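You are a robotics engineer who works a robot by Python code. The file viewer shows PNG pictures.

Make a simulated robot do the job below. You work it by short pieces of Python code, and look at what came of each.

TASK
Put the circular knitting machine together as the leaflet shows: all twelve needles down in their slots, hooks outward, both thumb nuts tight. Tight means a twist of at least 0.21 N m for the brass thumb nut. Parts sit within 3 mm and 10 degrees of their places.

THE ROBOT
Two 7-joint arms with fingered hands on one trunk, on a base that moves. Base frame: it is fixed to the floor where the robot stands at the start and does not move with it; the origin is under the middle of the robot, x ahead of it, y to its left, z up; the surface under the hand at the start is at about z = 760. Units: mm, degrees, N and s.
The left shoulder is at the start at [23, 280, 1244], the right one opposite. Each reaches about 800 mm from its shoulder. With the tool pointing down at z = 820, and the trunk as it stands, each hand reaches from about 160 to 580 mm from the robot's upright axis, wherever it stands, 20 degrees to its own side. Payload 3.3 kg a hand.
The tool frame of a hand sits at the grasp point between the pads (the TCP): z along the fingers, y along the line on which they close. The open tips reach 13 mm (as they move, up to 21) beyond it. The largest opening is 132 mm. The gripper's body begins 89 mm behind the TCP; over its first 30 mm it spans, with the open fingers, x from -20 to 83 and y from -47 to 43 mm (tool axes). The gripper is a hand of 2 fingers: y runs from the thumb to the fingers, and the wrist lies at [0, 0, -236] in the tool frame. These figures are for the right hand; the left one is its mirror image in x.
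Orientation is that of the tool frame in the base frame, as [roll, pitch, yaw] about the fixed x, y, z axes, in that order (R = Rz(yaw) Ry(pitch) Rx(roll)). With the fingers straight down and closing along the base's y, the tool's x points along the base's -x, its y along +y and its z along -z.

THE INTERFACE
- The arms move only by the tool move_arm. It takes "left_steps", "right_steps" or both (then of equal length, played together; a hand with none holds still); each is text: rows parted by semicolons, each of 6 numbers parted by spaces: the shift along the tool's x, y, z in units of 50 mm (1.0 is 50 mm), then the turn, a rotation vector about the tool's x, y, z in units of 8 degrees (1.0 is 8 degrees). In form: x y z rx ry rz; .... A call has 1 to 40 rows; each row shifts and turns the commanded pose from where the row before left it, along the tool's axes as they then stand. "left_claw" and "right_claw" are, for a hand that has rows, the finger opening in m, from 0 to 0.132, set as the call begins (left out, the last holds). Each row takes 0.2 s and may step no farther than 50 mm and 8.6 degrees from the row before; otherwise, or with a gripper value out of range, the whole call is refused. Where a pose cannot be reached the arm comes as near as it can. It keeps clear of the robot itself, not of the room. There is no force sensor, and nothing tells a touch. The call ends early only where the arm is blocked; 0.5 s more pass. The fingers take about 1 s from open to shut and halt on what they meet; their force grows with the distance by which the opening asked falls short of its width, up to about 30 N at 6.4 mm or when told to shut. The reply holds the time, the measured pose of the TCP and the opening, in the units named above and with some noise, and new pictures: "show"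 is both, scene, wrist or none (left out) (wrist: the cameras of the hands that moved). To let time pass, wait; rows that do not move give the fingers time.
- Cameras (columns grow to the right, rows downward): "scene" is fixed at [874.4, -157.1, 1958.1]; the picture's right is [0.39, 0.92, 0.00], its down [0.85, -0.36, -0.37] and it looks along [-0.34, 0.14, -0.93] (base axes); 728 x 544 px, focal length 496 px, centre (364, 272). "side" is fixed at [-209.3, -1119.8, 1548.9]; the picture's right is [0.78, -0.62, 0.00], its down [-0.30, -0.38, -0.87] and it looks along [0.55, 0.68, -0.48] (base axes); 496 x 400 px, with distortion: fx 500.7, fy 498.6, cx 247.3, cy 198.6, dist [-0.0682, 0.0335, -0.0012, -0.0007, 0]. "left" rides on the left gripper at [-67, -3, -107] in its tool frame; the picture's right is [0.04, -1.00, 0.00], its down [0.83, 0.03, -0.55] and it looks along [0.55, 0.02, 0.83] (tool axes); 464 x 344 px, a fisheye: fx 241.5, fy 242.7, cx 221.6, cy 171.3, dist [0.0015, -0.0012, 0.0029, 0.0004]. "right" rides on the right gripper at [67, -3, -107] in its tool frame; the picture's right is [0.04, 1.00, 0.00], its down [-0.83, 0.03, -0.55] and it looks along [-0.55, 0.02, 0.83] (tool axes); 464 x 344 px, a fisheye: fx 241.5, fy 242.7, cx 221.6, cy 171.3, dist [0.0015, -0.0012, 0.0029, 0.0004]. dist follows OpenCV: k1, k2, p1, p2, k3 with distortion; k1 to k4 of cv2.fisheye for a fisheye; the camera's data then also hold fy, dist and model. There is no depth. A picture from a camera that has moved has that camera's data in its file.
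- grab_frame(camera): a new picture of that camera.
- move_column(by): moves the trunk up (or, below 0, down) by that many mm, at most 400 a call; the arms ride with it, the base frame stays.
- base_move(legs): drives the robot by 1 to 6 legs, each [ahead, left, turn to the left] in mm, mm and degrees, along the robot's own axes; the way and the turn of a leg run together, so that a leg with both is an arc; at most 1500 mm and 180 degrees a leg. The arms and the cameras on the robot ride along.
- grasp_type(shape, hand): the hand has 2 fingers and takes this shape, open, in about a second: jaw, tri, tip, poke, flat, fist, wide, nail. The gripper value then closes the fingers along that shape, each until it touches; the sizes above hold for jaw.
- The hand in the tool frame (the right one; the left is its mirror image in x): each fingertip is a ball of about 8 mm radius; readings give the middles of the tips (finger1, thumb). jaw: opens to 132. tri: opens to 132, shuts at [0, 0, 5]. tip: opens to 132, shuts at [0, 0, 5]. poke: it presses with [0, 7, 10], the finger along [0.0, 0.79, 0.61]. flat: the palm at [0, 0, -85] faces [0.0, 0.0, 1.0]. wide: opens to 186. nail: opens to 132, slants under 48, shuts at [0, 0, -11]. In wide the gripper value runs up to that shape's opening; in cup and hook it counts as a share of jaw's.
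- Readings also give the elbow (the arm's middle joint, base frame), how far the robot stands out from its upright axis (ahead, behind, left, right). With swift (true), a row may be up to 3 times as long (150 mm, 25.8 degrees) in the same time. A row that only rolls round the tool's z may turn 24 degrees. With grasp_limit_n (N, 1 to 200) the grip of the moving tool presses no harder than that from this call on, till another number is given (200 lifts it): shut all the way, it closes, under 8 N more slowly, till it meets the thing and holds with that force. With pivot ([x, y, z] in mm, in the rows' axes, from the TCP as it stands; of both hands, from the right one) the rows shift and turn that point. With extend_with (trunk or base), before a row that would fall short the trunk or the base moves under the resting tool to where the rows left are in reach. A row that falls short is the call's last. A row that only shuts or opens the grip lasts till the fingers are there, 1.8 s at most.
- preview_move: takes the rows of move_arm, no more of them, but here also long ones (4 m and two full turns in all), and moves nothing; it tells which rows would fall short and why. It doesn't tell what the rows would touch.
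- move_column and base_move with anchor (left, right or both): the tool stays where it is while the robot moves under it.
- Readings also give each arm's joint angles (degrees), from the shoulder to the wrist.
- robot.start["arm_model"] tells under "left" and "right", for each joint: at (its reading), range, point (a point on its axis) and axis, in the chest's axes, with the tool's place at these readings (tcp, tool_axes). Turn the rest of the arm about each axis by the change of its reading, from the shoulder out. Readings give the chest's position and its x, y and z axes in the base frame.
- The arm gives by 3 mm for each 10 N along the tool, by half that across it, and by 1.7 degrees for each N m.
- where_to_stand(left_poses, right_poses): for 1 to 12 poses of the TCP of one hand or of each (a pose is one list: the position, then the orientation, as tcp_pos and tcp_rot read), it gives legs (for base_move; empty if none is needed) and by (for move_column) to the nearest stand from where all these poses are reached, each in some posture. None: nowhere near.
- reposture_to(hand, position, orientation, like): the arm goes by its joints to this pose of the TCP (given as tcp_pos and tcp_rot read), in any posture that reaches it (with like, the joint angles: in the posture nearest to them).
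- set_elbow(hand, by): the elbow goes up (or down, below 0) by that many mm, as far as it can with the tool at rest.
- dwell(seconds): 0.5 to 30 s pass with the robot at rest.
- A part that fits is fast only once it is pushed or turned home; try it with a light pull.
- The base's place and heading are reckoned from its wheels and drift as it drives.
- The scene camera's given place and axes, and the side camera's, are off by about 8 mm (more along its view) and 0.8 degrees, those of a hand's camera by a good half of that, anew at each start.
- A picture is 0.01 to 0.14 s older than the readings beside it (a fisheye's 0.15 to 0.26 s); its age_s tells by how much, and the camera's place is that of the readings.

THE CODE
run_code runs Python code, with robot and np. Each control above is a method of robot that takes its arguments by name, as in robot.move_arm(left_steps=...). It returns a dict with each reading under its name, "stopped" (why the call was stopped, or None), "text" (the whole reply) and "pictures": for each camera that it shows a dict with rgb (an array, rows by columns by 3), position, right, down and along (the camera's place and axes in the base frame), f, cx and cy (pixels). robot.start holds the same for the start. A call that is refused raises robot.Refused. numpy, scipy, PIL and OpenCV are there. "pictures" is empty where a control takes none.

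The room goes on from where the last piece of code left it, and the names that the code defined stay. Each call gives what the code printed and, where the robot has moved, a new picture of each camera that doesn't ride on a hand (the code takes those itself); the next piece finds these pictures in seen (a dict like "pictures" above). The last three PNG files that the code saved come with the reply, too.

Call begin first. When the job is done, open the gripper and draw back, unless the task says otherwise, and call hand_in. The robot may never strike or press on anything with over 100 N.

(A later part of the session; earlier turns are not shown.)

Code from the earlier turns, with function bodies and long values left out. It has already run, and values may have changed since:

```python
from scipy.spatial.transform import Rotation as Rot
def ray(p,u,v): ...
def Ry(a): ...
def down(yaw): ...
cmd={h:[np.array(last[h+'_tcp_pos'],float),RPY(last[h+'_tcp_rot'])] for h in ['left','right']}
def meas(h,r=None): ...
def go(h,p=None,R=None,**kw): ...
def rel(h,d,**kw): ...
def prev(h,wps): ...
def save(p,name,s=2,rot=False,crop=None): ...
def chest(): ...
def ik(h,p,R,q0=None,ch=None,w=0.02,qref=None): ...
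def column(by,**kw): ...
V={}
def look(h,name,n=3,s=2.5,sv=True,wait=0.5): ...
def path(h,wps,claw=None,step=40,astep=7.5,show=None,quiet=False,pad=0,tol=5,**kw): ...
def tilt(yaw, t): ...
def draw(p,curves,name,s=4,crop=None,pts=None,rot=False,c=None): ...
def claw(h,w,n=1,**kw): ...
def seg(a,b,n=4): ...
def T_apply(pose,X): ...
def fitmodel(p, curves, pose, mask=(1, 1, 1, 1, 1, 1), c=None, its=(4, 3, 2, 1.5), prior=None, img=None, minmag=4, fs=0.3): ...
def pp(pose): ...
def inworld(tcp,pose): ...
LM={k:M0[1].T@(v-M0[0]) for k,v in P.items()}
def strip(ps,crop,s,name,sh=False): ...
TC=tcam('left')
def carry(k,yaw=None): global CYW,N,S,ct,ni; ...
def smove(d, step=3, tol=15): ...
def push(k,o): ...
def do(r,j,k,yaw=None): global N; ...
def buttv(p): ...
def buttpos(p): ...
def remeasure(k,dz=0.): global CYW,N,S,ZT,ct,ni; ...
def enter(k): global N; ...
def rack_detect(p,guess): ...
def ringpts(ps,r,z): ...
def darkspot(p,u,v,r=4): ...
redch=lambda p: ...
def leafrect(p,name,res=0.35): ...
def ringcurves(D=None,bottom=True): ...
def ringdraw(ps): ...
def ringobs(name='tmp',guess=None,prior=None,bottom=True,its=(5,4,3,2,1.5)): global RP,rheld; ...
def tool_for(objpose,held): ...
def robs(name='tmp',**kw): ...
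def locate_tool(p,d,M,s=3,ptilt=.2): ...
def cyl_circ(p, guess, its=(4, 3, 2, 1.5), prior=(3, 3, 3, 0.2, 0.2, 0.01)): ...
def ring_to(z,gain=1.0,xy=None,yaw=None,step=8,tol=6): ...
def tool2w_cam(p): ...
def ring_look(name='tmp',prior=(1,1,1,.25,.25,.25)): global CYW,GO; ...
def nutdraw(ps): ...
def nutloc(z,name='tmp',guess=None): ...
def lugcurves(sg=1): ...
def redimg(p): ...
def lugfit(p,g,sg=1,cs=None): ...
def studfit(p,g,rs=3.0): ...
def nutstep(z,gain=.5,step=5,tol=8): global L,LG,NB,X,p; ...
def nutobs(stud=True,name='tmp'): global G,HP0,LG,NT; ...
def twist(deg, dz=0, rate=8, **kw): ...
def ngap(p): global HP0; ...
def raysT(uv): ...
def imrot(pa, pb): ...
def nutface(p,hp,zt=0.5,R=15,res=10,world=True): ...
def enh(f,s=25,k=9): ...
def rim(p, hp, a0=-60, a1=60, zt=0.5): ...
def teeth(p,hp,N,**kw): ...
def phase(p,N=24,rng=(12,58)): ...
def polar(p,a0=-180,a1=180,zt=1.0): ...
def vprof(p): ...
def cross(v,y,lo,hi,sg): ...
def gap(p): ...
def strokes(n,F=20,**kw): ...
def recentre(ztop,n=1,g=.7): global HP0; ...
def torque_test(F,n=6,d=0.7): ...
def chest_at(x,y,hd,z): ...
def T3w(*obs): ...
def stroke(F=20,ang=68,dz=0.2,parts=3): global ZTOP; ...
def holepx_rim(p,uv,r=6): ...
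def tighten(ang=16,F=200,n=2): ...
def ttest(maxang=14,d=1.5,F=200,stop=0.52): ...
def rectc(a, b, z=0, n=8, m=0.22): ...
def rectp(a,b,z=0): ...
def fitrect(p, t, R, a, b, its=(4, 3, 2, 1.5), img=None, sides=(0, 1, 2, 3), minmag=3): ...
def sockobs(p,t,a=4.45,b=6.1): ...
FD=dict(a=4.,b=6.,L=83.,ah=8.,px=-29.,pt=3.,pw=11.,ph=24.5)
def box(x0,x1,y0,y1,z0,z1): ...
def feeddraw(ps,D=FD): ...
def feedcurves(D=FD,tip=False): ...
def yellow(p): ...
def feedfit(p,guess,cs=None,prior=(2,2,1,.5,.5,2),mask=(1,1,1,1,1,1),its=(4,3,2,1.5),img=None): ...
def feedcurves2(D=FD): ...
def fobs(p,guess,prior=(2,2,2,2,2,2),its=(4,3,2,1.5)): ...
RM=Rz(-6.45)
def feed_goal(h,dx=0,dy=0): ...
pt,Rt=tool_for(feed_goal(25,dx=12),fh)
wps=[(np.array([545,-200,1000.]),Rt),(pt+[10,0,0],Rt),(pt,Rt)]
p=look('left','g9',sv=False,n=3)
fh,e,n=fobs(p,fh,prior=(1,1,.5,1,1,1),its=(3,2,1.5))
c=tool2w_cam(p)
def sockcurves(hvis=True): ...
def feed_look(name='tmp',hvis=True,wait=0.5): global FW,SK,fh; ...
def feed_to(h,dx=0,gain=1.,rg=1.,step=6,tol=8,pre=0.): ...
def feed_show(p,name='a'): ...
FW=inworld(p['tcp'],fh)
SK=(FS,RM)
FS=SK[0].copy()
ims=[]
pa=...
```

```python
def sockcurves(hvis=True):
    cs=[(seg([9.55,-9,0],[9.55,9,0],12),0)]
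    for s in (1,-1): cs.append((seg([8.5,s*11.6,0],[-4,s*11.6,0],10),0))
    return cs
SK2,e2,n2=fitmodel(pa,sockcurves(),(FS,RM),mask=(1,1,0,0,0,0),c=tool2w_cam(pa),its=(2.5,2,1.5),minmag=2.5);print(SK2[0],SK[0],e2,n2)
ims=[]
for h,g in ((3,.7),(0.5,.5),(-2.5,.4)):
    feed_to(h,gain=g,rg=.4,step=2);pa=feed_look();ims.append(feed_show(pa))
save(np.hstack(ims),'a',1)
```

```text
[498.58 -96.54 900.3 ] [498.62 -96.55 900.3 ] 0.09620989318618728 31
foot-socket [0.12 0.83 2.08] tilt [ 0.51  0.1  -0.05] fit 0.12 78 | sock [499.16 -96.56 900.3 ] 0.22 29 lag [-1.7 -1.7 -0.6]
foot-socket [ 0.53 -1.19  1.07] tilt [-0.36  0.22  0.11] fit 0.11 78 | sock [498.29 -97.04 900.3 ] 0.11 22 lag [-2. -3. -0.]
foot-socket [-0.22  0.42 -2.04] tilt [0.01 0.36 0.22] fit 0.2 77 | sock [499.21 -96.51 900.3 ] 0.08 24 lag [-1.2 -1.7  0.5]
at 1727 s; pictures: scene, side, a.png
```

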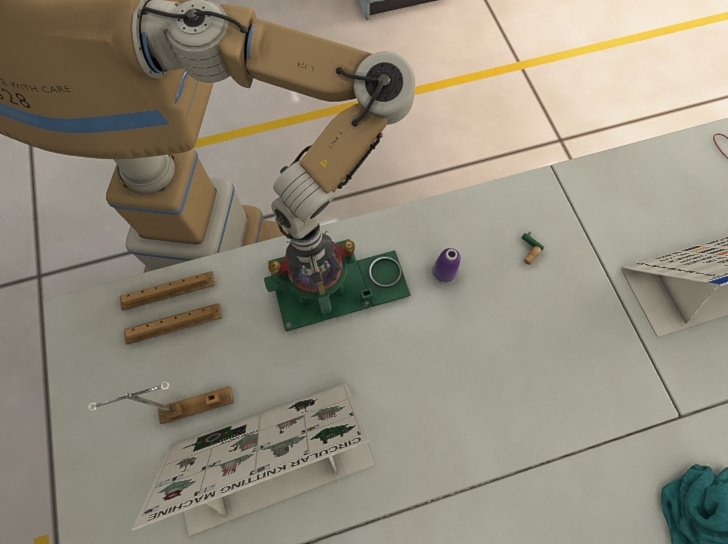

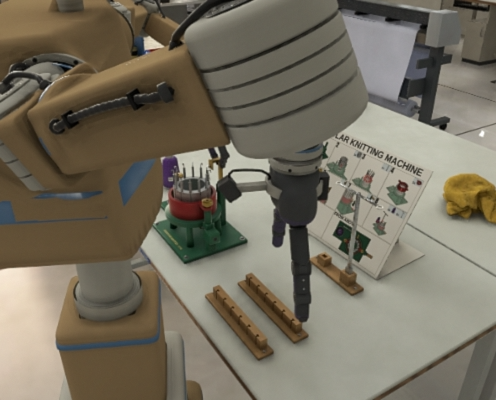

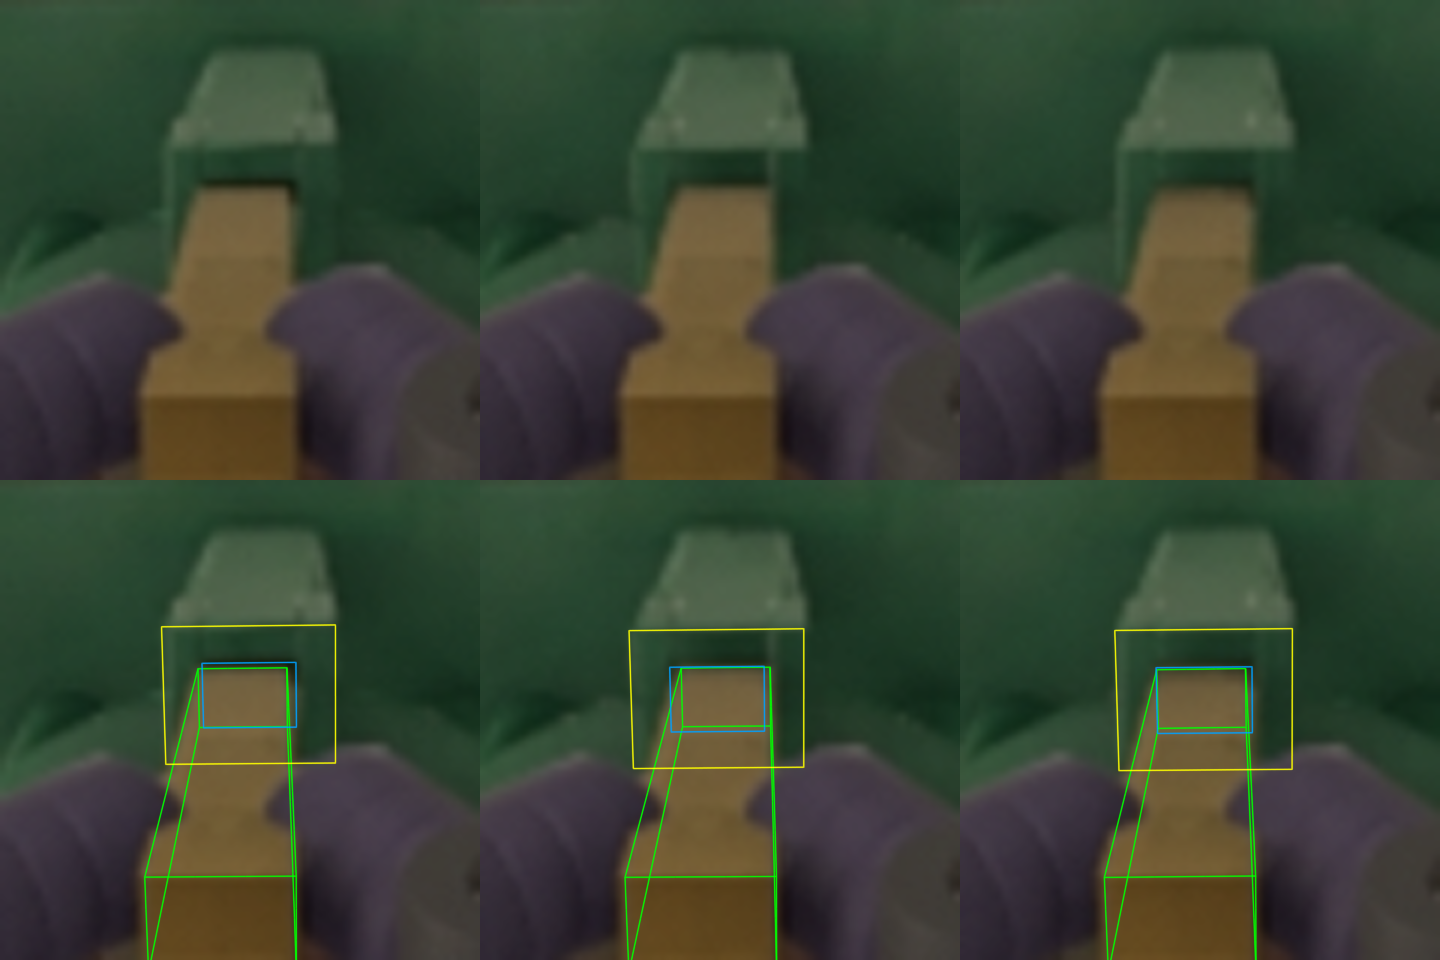

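```python
def feed_look2():
    global fh,FW,SK
    p=look('left','tmp',sv=False,n=2)
    fh,e,n=fitmodel(p,feedcurves2()[:-1],fh,c=TC,its=(3,2,1.5),prior=(1,1,.3,1,.5,1),minmag=3);FW=inworld(p['tcp'],fh)
    SK,e2,n2=fitmodel(p,sockcurves(),(FS,RM),mask=(1,1,0,0,0,0),c=tool2w_cam(p),its=(2.5,2,1.5),minmag=2.5)
    foot=T_apply(FW,np.array([[0,0,-FD['L']]]))[0];o=RM.T@(foot-SK[0])
    print('foot-socket',o.round(2),'tilt',np.degrees(Rot.from_matrix(RM.T@FW[1]).as_rotvec()).round(2),'held',fh[0].round(2),'lag',(meas('left')[0]-cmd['left'][0]).round(1))
    p['sk']=SK;p['fw']=FW;return p
ims=[]
for i in range(3):
    rel('left',[0,0,-3.5],step=2,quiet=True,tol=9);pa=feed_look2();ims.append(feed_show(pa))
save(np.hstack(ims),'a',1)
```

```text
foot-socket [-0.62 -0.54 -5.9 ] tilt [-0.23  0.05  0.44] held [ -3.11   0.66 -10.75] lag [-2.  -2.6  0. ]
foot-socket [-0.68 -0.8  -9.38] tilt [-0.81  0.28  0.82] held [ -3.06   0.9  -10.67] lag [-1.9 -2.   0.1]
foot-socket [  0.58  -0.16 -13.33] tilt [-0.62 -0.21  0.84] held [ -3.17   1.12 -10.8 ] lag [-2.1 -1.2 -0.5]
at 1730 s; pictures: scene, side, a.png
```

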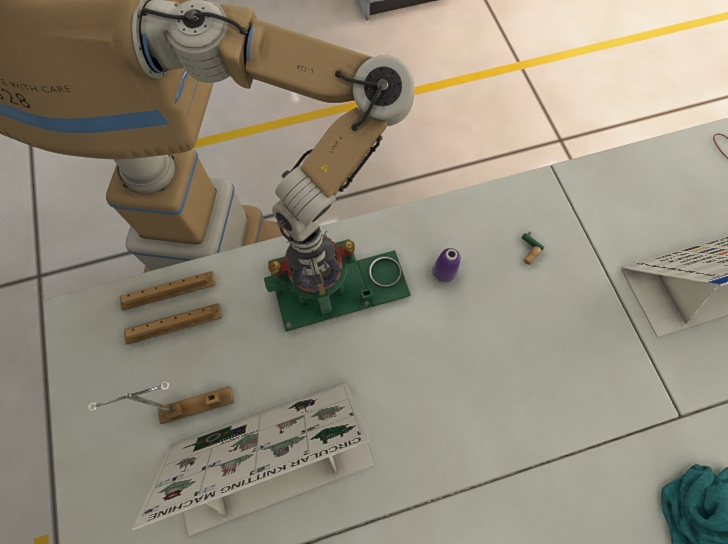

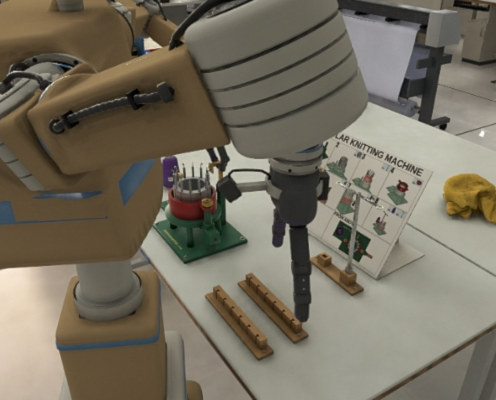

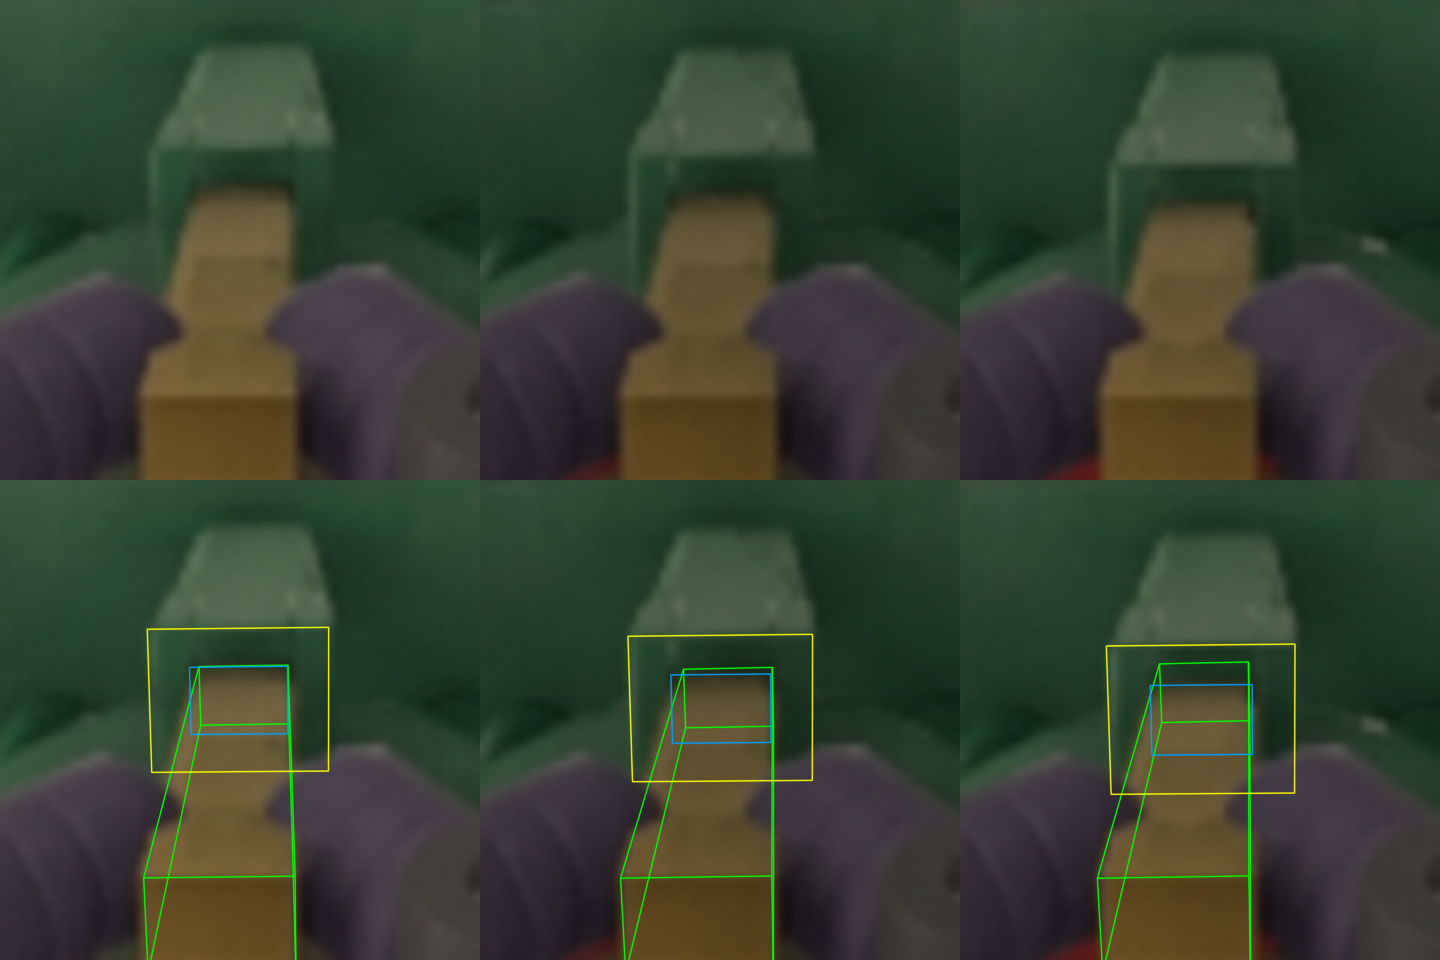

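```python
ims=[]
for i in range(7):
    rel('left',[0,0,-3],step=2,quiet=True,tol=10);pa=feed_look2();ims.append(feed_show(pa))
    if (meas('left')[0]-cmd['left'][0])[2]>2.5: break
save(np.hstack(ims[-3:]),'a',1);save(pa,'b',3)
```

```text
foot-socket [  0.58   1.   -15.32] tilt [-0.34 -0.43  0.45] held [ -3.54   0.94 -11.34] lag [-2.6 -1.3 -0.1]
foot-socket [  1.19  -0.53 -18.22] tilt [-0.9  -0.57  0.33] held [ -3.81   0.93 -11.68] lag [-1.8 -2.3 -0.4]
foot-socket [  0.78  -0.91 -21.81] tilt [-1.01 -0.63  0.31] held [ -3.86   0.96 -11.77] lag [-2.3 -3.3 -1.1]
foot-socket [  0.41  -0.81 -23.92] tilt [-0.92 -0.66  0.31] held [ -3.77   0.93 -11.69] lag [-2.6 -1.3 -0.1]
foot-socket [  1.35  -1.4  -24.28] tilt [-0.99 -0.65  0.93] held [ -4.14   1.01 -12.24] lag [-1.9 -3.7  1.9]
foot-socket [  1.24  -2.13 -25.76] tilt [-1.2  -0.31  0.64] held [ -4.57   0.94 -13.19] lag [-1.2 -4.1  2.4]
foot-socket [  1.09  -2.18 -26.14] tilt [-1.35 -0.48  1.25] held [ -4.68   1.33 -14.19] lag [-1.6 -3.2  4. ]
at 1739 s; pictures: scene, side, a.png, b.png
```

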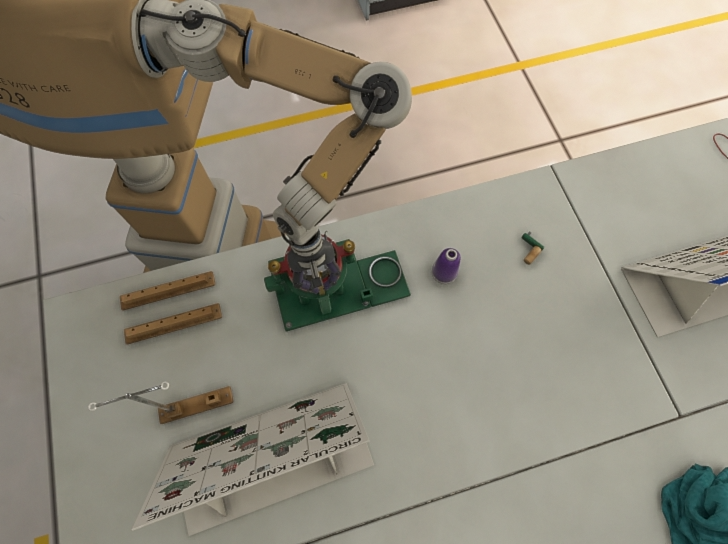

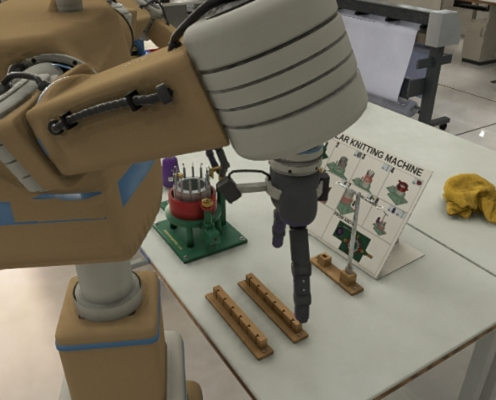

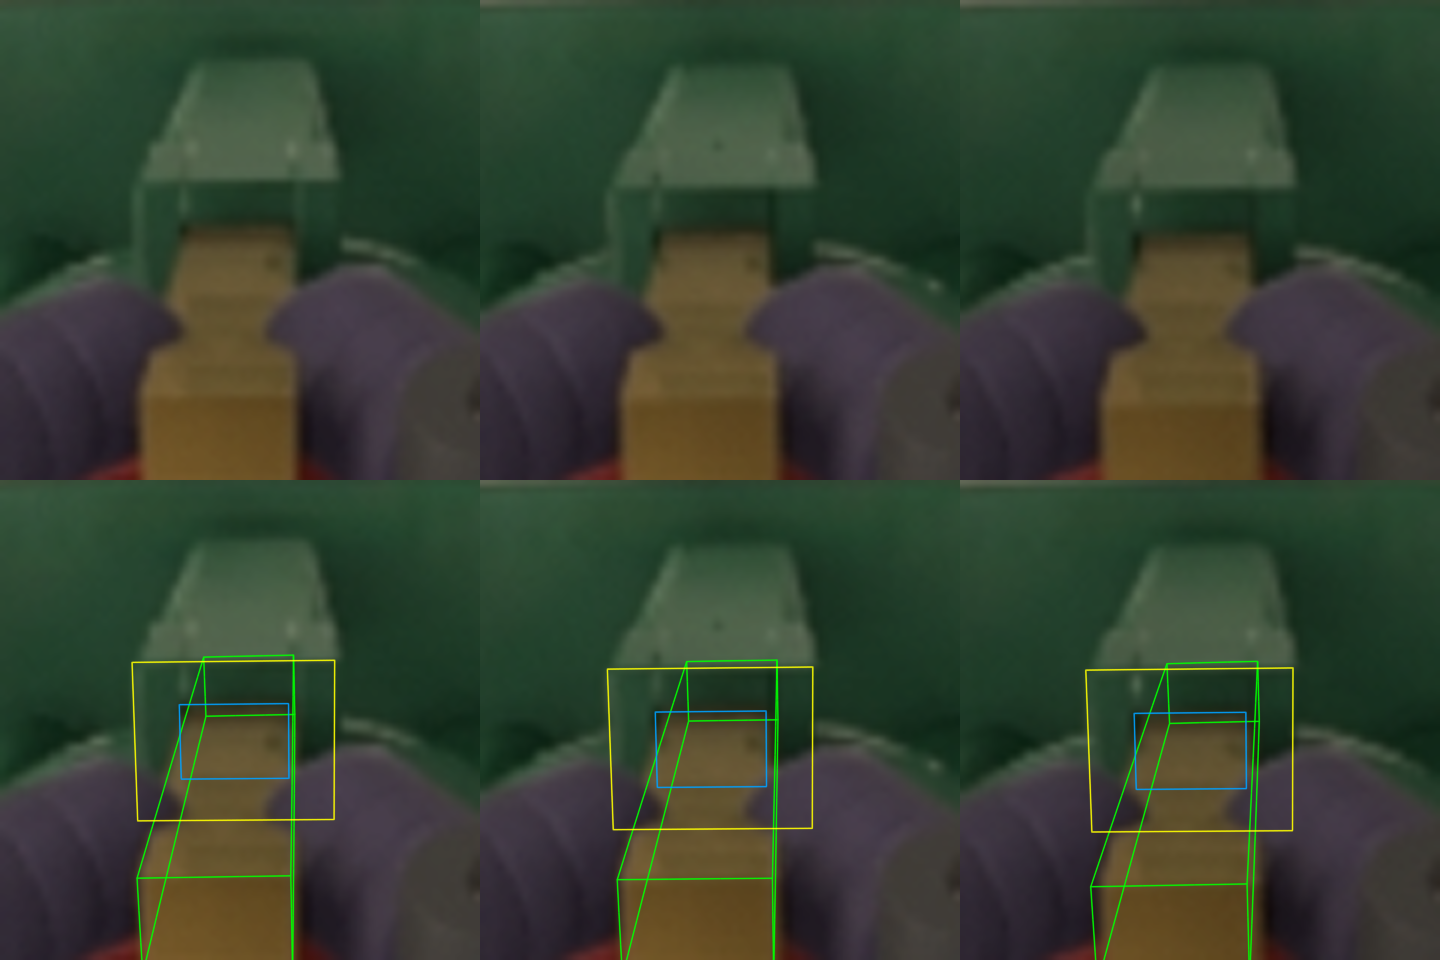

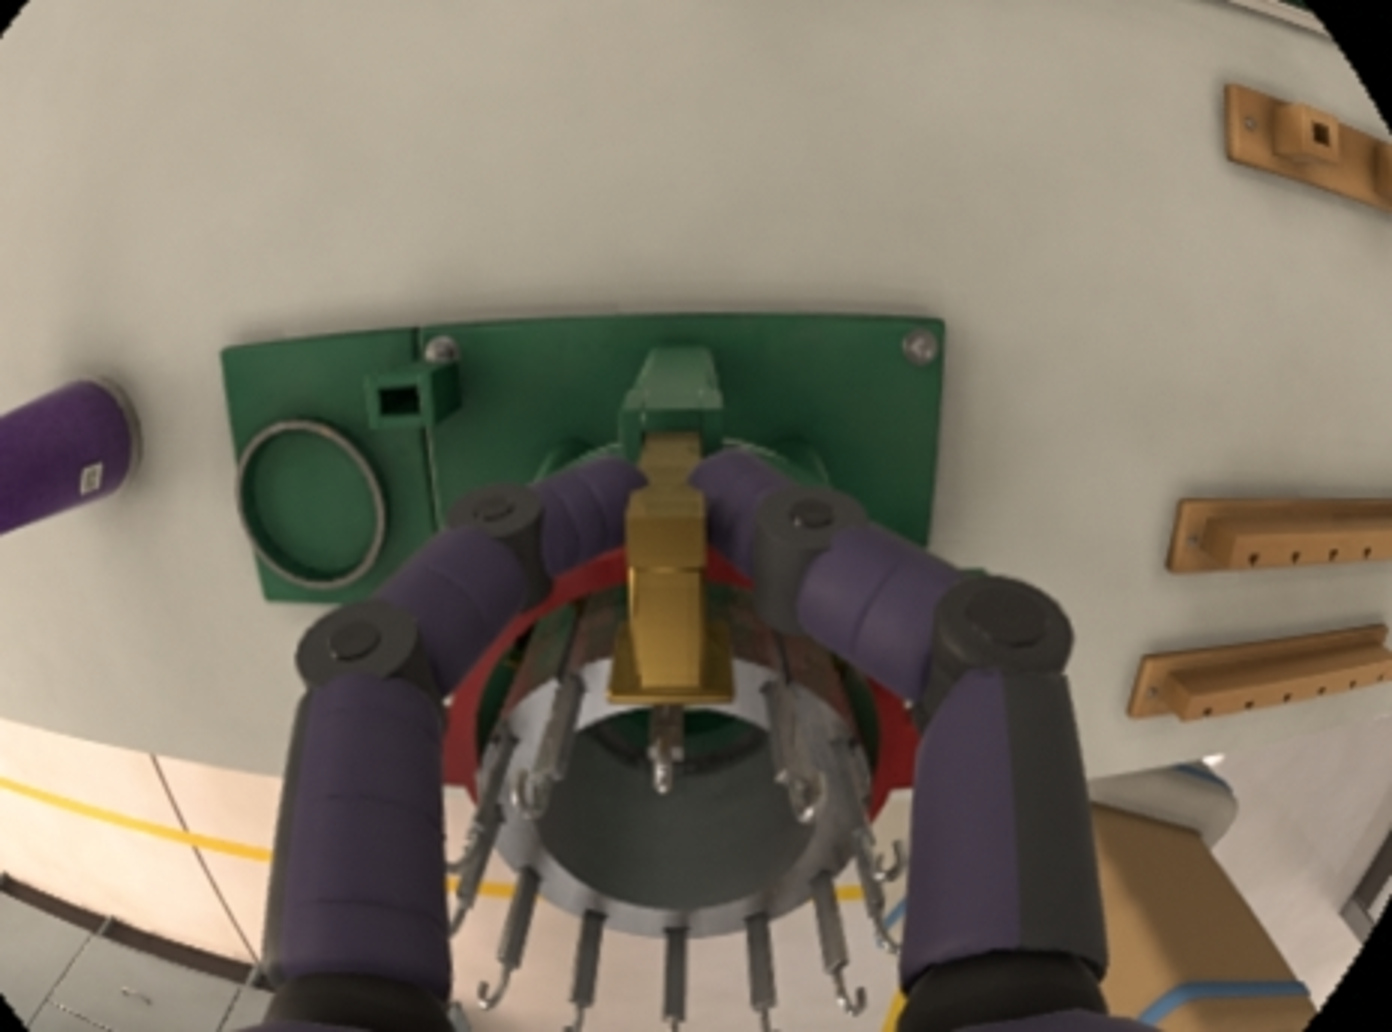

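```python
ps_=[pa]
rel('left',[0,0,-2.5],step=1.5,quiet=True,tol=14);ps_.append(feed_look2())
rel('left',[0,0,6.5],step=2,quiet=True,tol=14);ps_.append(feed_look2())
rel('left',[0,0,2.5],step=1.5,quiet=True,tol=14);ps_.append(feed_look2())
for q in ps_[1:]: print(q['tcp'][0],imrot(ps_[0],q)[0].round(2))
strip(ps_,(190,110,260,245),5,'a')
```

```text
foot-socket [  6.66  -2.14 -27.8 ] tilt [-1.13 -4.22  1.41] held [ -4.49   1.   -15.4 ] lag [-2.  -3.4  3.5]
foot-socket [  2.3    0.79 -25.83] tilt [-0.18 -1.66  1.04] held [ -4.56   0.44 -15.7 ] lag [-1.8 -1.8 -1.1]
foot-socket [  0.97   0.38 -25.03] tilt [ 0.12 -1.37  0.2 ] held [ -4.13   0.26 -15.2 ] lag [-2.3 -1.2 -2.2]
[498.3 -98.2 939.2] [ 0.3  -0.18  2.49  0.05 -0.06 -0.06]
[498.5 -96.6 941.1] [0.29 1.07 1.1  0.07 0.27 0.  ]
[498.  -96.  942.5] [ 0.06  1.2  -1.62  0.08  0.23 -0.02]
at 1743 s; pictures: scene, side, a.png
```

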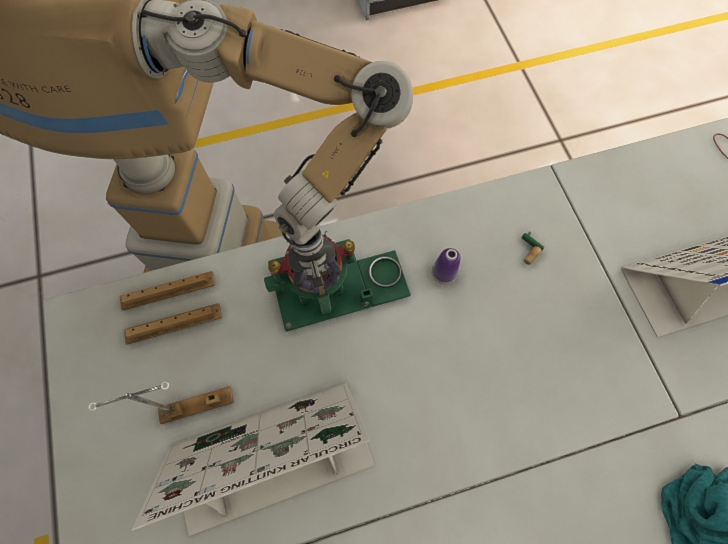

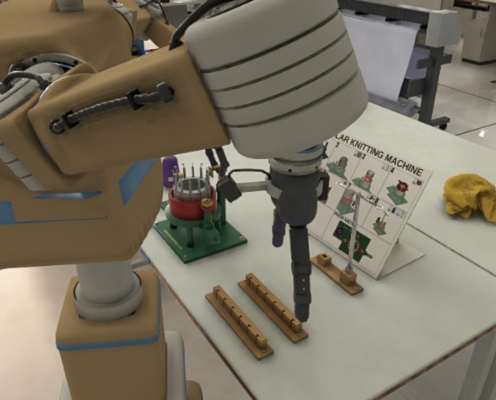

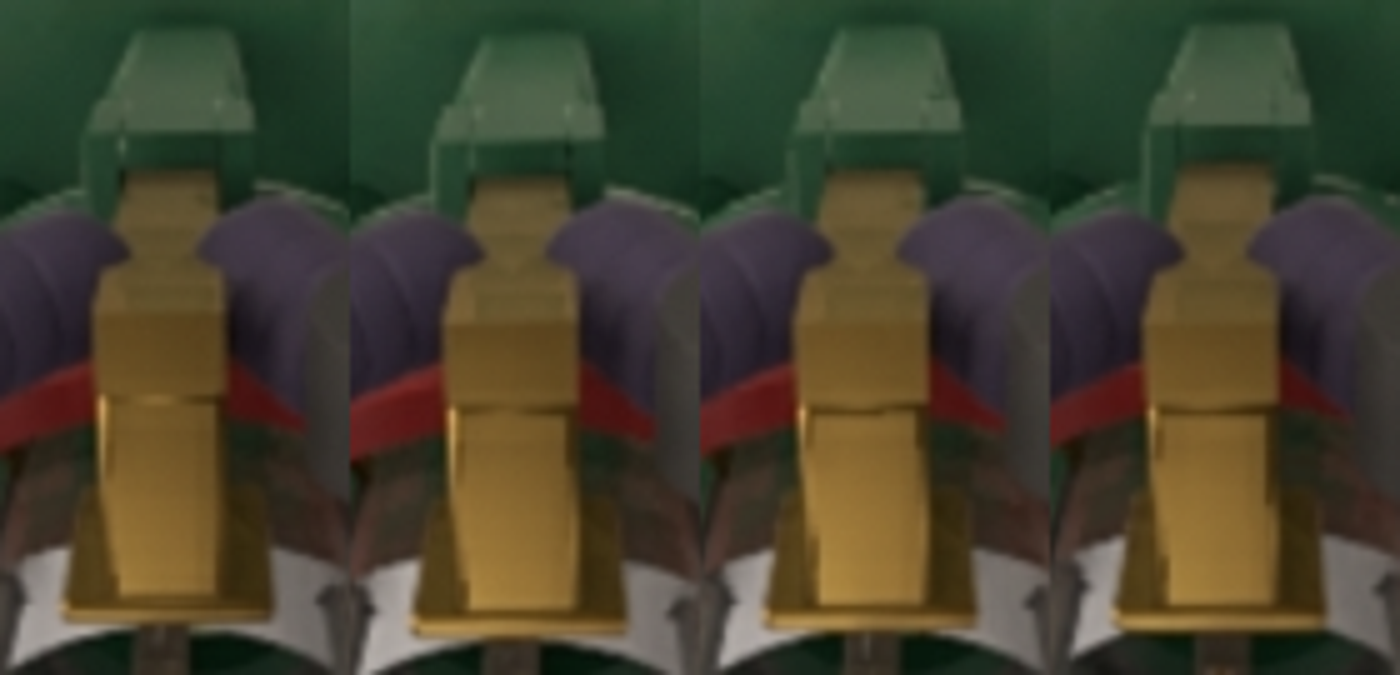

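```python
rel('left',[0,0,-4.5],step=1.5,quiet=True,tol=14);q=feed_look2()
rel('left',[0,0,1.0],step=1.5,quiet=True,tol=14)
claw('left',30,3)
q=look('left','g10',sv=False)
def onplaneM(p,U,W,axis,val,fr,s=3):
    o,d=ray(tool2w_cam(p),(U+.5)/s-.5,(W+.5)/s-.5);o=fr[1].T@(o-fr[0]);d=fr[1].T@d;return o+d*(val-o[axis])/d[axis]
print(onplaneM(V['f1'],682,408,0,9.5,(FS,RM)),onplaneM(V['f1'],682,455,0,9.5,(FS,RM)),onplaneM(V['f2'],678,320,0,9.5,(FS,RM)))
rel('left',[0,0,45],step=10)
save(q,'a',7,crop=(165,100,285,260));save(V['f1'],'b',10,crop=(195,120,260,185))
```

```text
foot-socket [  1.47   0.26 -27.77] tilt [-0.61 -1.65  0.97] held [ -4.16   0.88 -15.32] lag [-2.4 -1.5 -0.6]
open 30.5 [[-0.8, 22.8, 5.1], [0.0, -24.4, 4.5]]  
[  9.5    0.44 -26.73] [ 9.5   0.92 -0.78] [  9.5    0.74 -25.82]
left pos [498.1 -96.  986.5] rot [178.3  14.  174.2] err [-2.2  -1.2   0.33] aerr [-0.15  0.    0.32] open 30.4 q [  84.   87. -107.  130.  -68.  -28. -116.] t 1747.9
at 1748 s; pictures: scene, side, a.png, b.png
```

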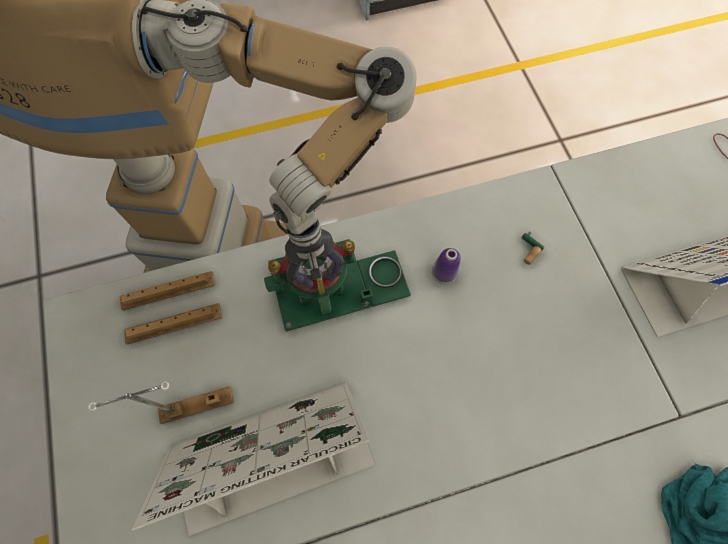

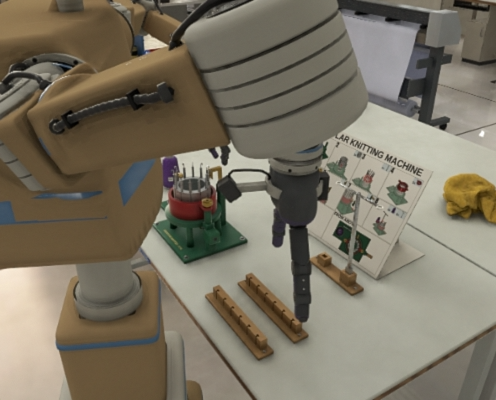

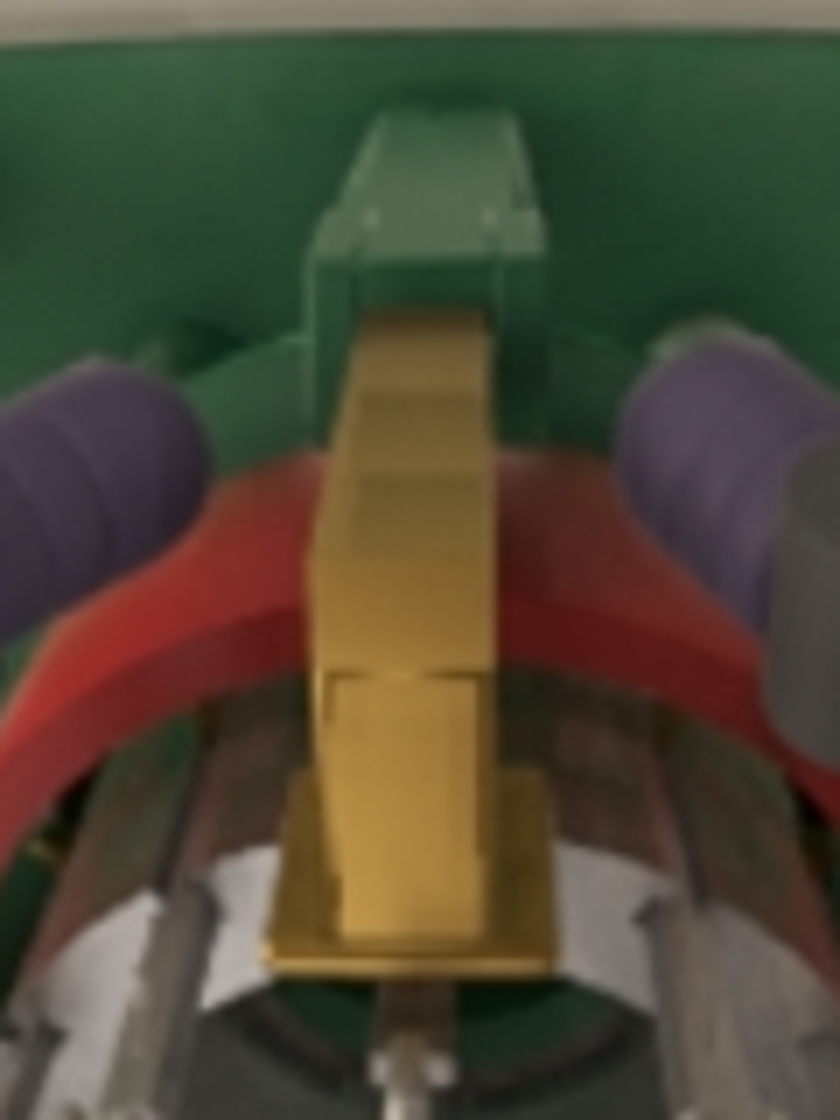

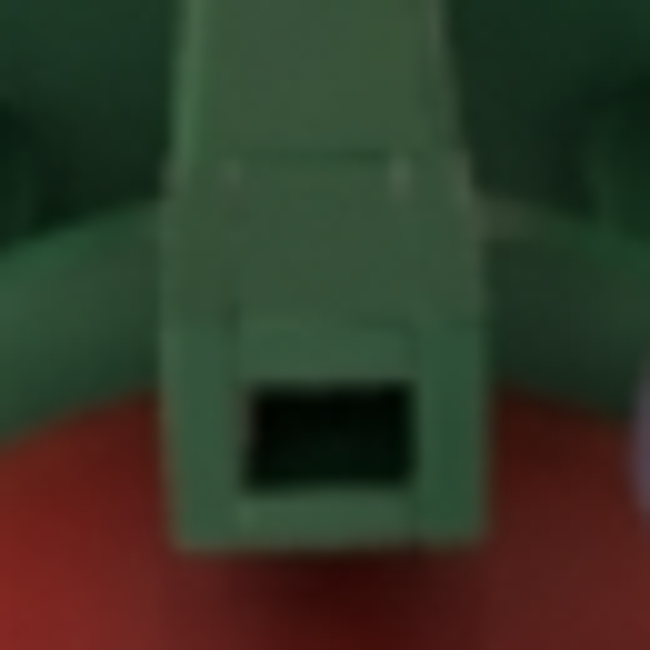

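```python
M=(FS-RM@np.array([87.86,0.17,51.0]),RM);print(M[0])
rel('left',[20,-10,30],step=15)
wps=[(np.array([500,-230,1010.]),down(173.7)),(np.array([440,-290,990.]),down(128)),(np.array([400,-290,950.]),tilt(83.7,20)),(np.array([390,-275,850.]),tilt(83.7,42))]
r=prev('left',wps)
c0,A0=chest()
for w in wps: print(ik('left',*w,q0=[90,50,-110,120,-60,-20,-150]))
```

```text
[412.02 -88.13 849.3 ]
left pos [ 518.1 -105.7 1014.5] rot [178.3  14.  174.2] err [-2.2  -0.9  -1.67] aerr [-0.15  0.    0.32] open 30.4 q [  89.   85. -102.  130.  -76.  -22. -113.] t 1749.0
every row is in reach
left fingertips at the last pose, as now bent (base frame): [[412.0, -276.0, 845.0], [365.0, -271.0, 845.0]]
(array([ 103.  ,   53.03, -120.79,  115.34,  -68.4 ,   -1.54,  -96.08]), np.float64(0.001231661885701106))
(array([  98.78,   38.69, -120.84,  121.31,  -64.77,   -6.9 , -122.48]), np.float64(0.0010227046113740826))
(array([  96.14,    8.3 , -132.81,  109.15,  -65.57,    3.31, -149.57]), np.float64(0.0017149343758842651))
(array([  67.11,  -16.75, -147.  ,   54.85,  -78.19,   17.92, -168.71]), np.float64(0.014813987412869323))
at 1749 s; pictures: scene, side
```

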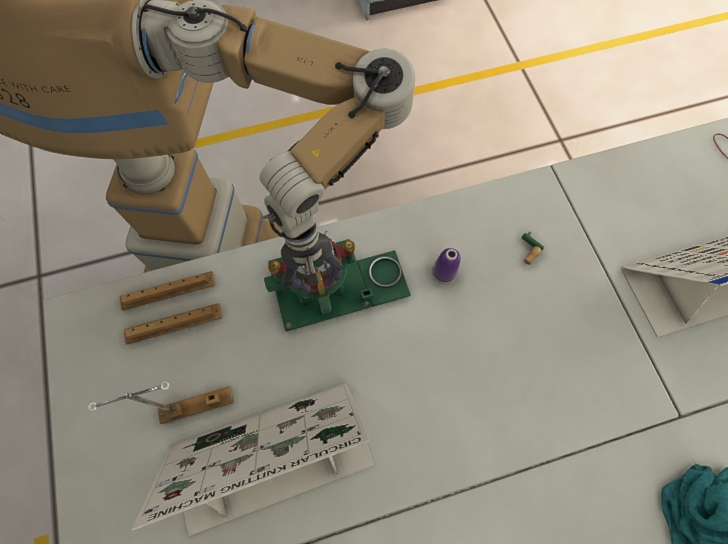

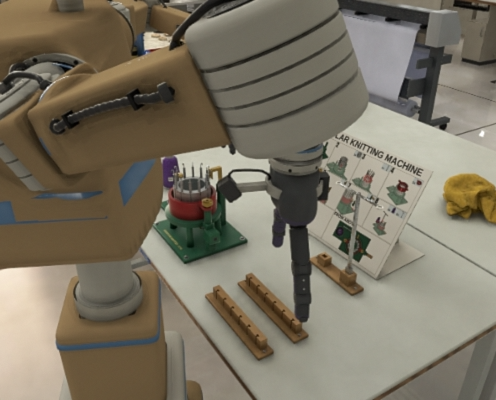

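```python
w1=[(np.array([500,-230,1010.]),down(173.7)),(np.array([460,-280,960.]),tilt(140,10)),(np.array([425,-262,850.]),tilt(125,32))]
w2=[(np.array([392,-268,850.]),tilt(92,30))]
for w in w1+w2: print(ik('left',*w,q0=[90,50,-110,120,-60,-20,-150]))
r=prev('left',w1+w2)
path('left',w1,claw=60,step=25);p=look('left','k1',s=3)
path('left',w2,step=20);p=look('left','k2',s=3)
```

```text
(array([ 103.  ,   53.03, -120.79,  115.34,  -68.4 ,   -1.54,  -96.08]), np.float64(0.001231661885701106))
(array([  94.54,   34.  , -123.34,  102.74,  -64.62,    5.52, -122.98]), np.float64(0.0009830779484654333))
(array([  74.19,    4.94, -139.55,   57.65,  -65.56,   28.68, -149.19]), np.float64(0.005645810156061818))
(array([  75.38,    0.04, -137.25,   78.56,  -68.69,    6.48, -155.6 ]), np.float64(0.0038124096238968666))
every row is in reach
left fingertips at the last pose, as now bent (base frame): [[414.0, -266.0, 844.0], [367.0, -268.0, 845.0]]
left pos [ 423.8 -262.7  848.3] rot [179.7 -31.7 125.2] err [-1.2 -0.7 -1.7] aerr [-0.1  -0.38  0.04] open 60.3 q [  72.    8. -131.   58.  -72.   21. -152.] t 1753.3
left pos [ 390.1 -269.8  851.2] rot [179.6 -29.8  92.4] err [-1.9 -1.8  1.2] aerr [-0.19 -0.35  0.2 ] open 60.3 q [  75.    2. -134.   80.  -71.    3. -155.] t 1755.3
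at 1756 s; pictures: scene, side, k1.png, k2.png
```

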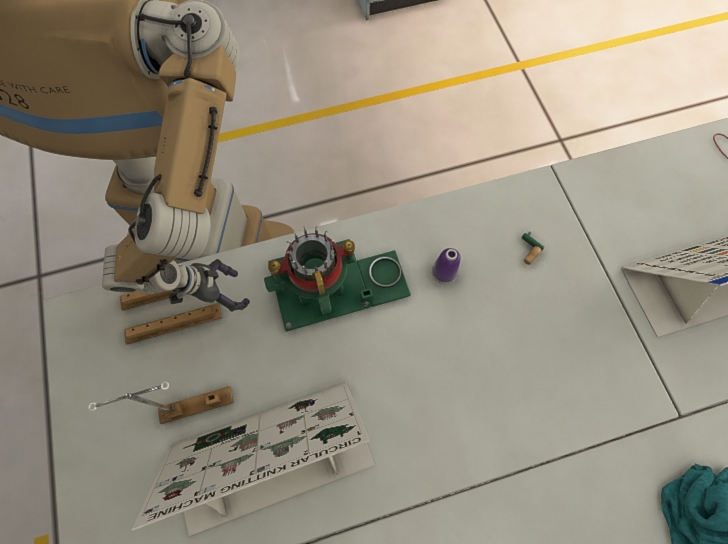

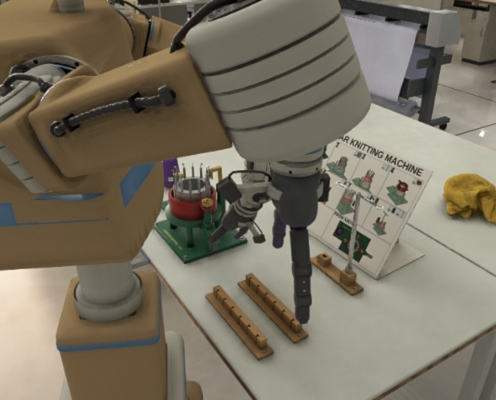

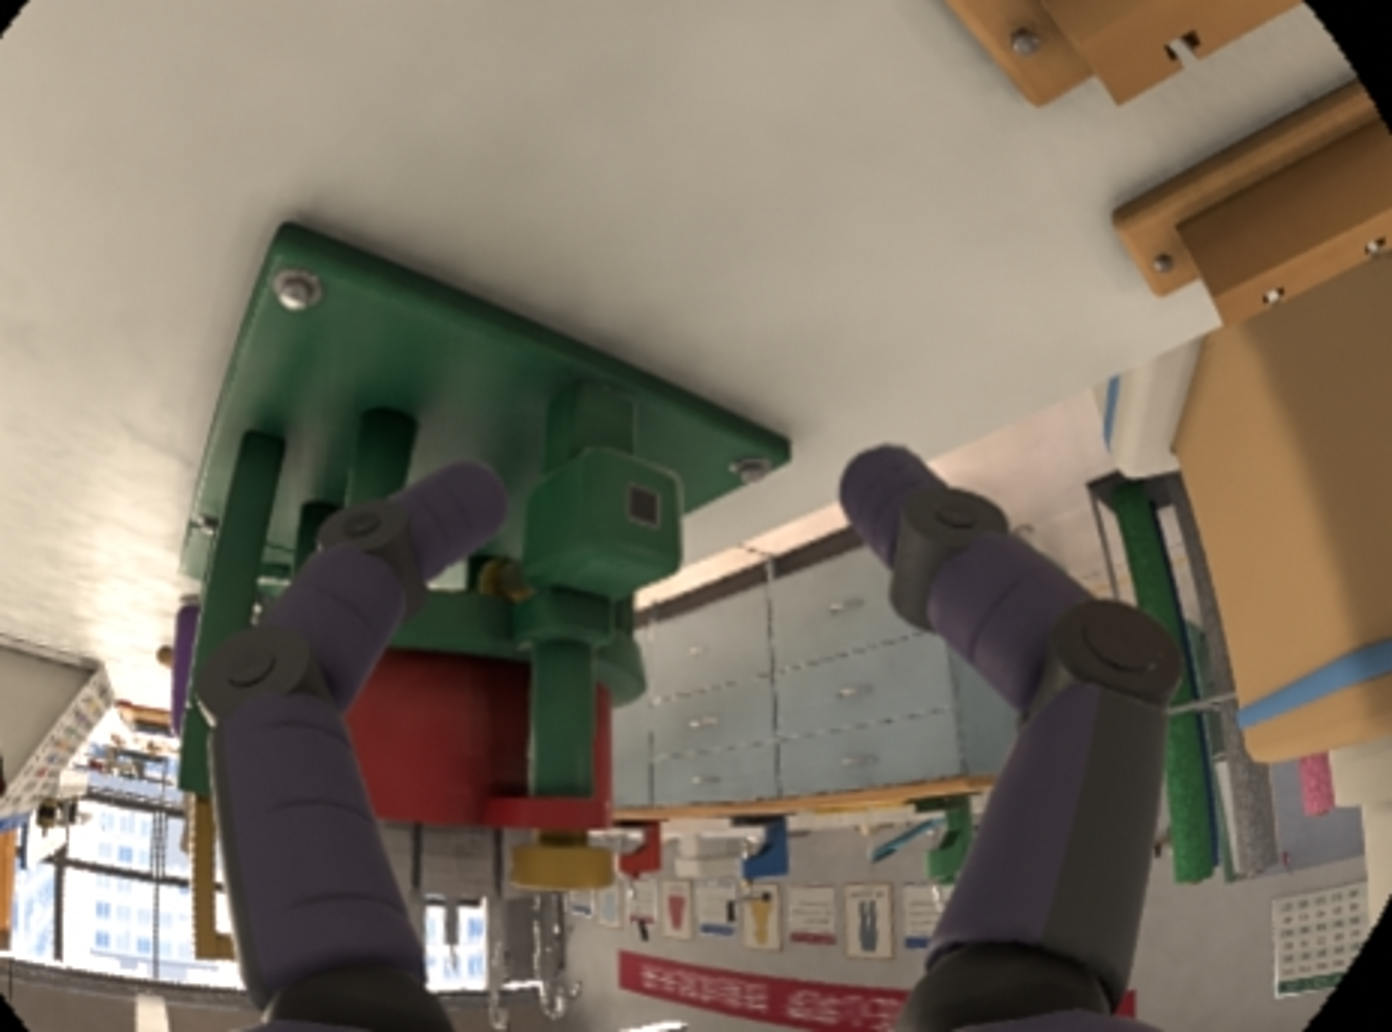

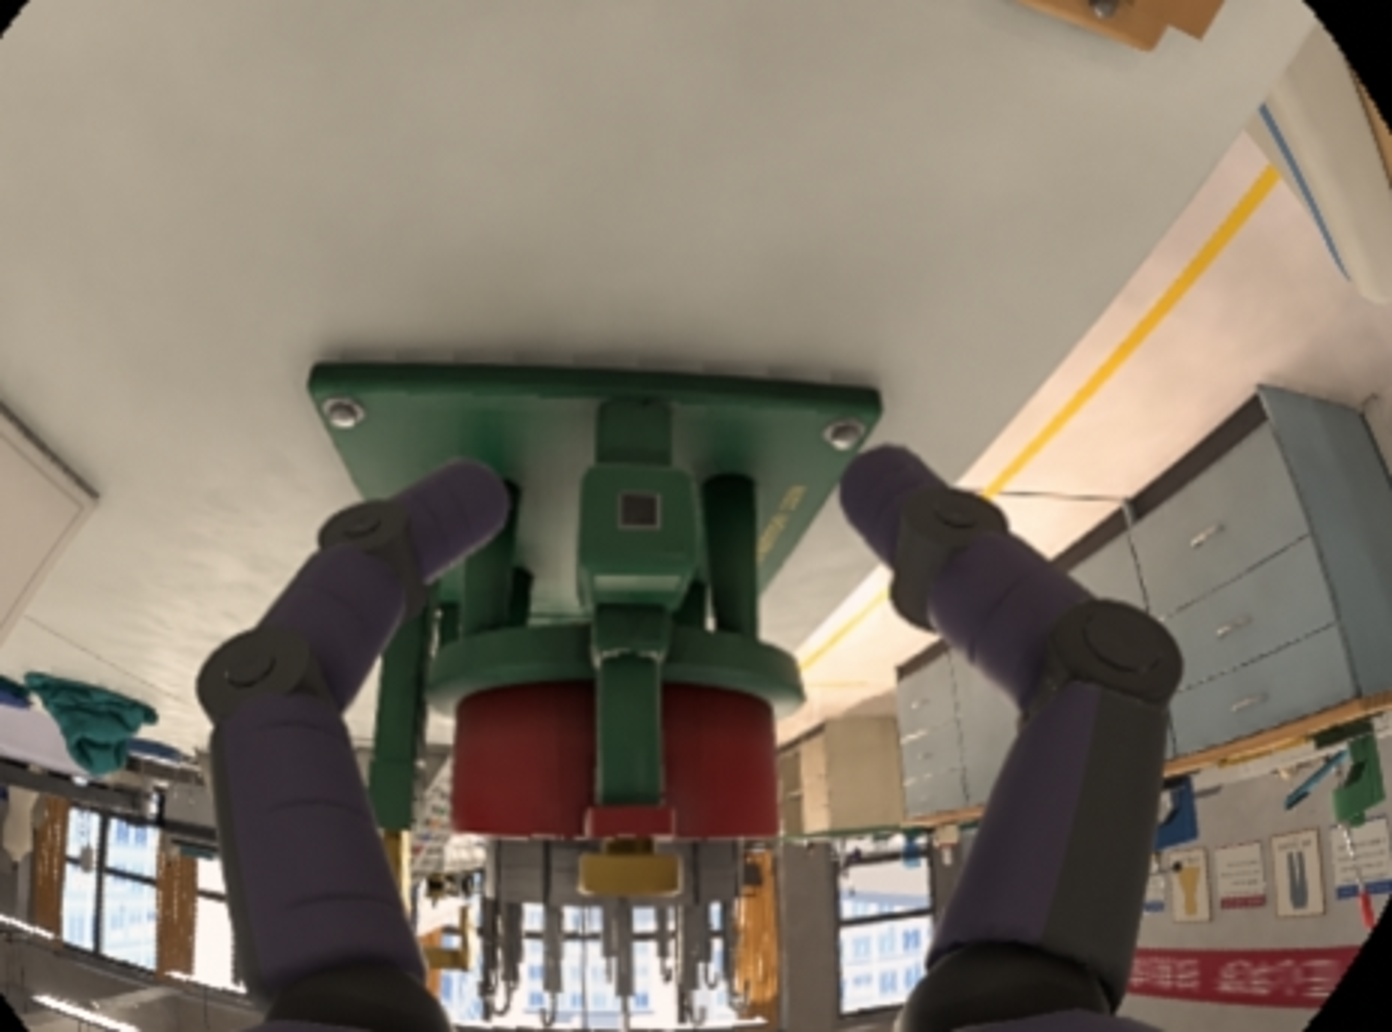

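```python
KS=T3w(('k1',643,505),('k2',639,510));print(M[1].T@(KS-M[0]))
for U,W,U2,W2,k in ((297,290,343,412,'sFR'),(750,469,843,434,'sBR')):
    X=T3w(('k1',U,W),('k2',U2,W2));print(k,M[1].T@(X-M[0]),LM[k])
a=draw(V['k1'],[],None,s=11,crop=(170,135,240,215));b=draw(V['k2'],[],None,s=11,crop=(180,135,240,215))
save(np.clip(np.hstack([a,b]).astype(float)*1.6,0,255).astype(np.uint8),'a',1)
```

```text
[ 397.5 -210.8  819.5] [[-0.1, 0.8], [-0.1, -0.8]]
[  -0.61 -123.54  -29.81]
[ 496.9 -197.4  775.5] [[-0.1, 0.4], [-0.1, -0.3]]
sFR [ 96.57 -99.04 -73.82] [ 97.89 -97.59 -76.63]
[ 328.4 -174.9  772.8] [[-0.1, 0.5], [-0.0, -0.5]]
sBR [-73.38 -95.6  -76.49] [-72.65 -97.59 -76.67]
at 1756 s; pictures: a.png
```

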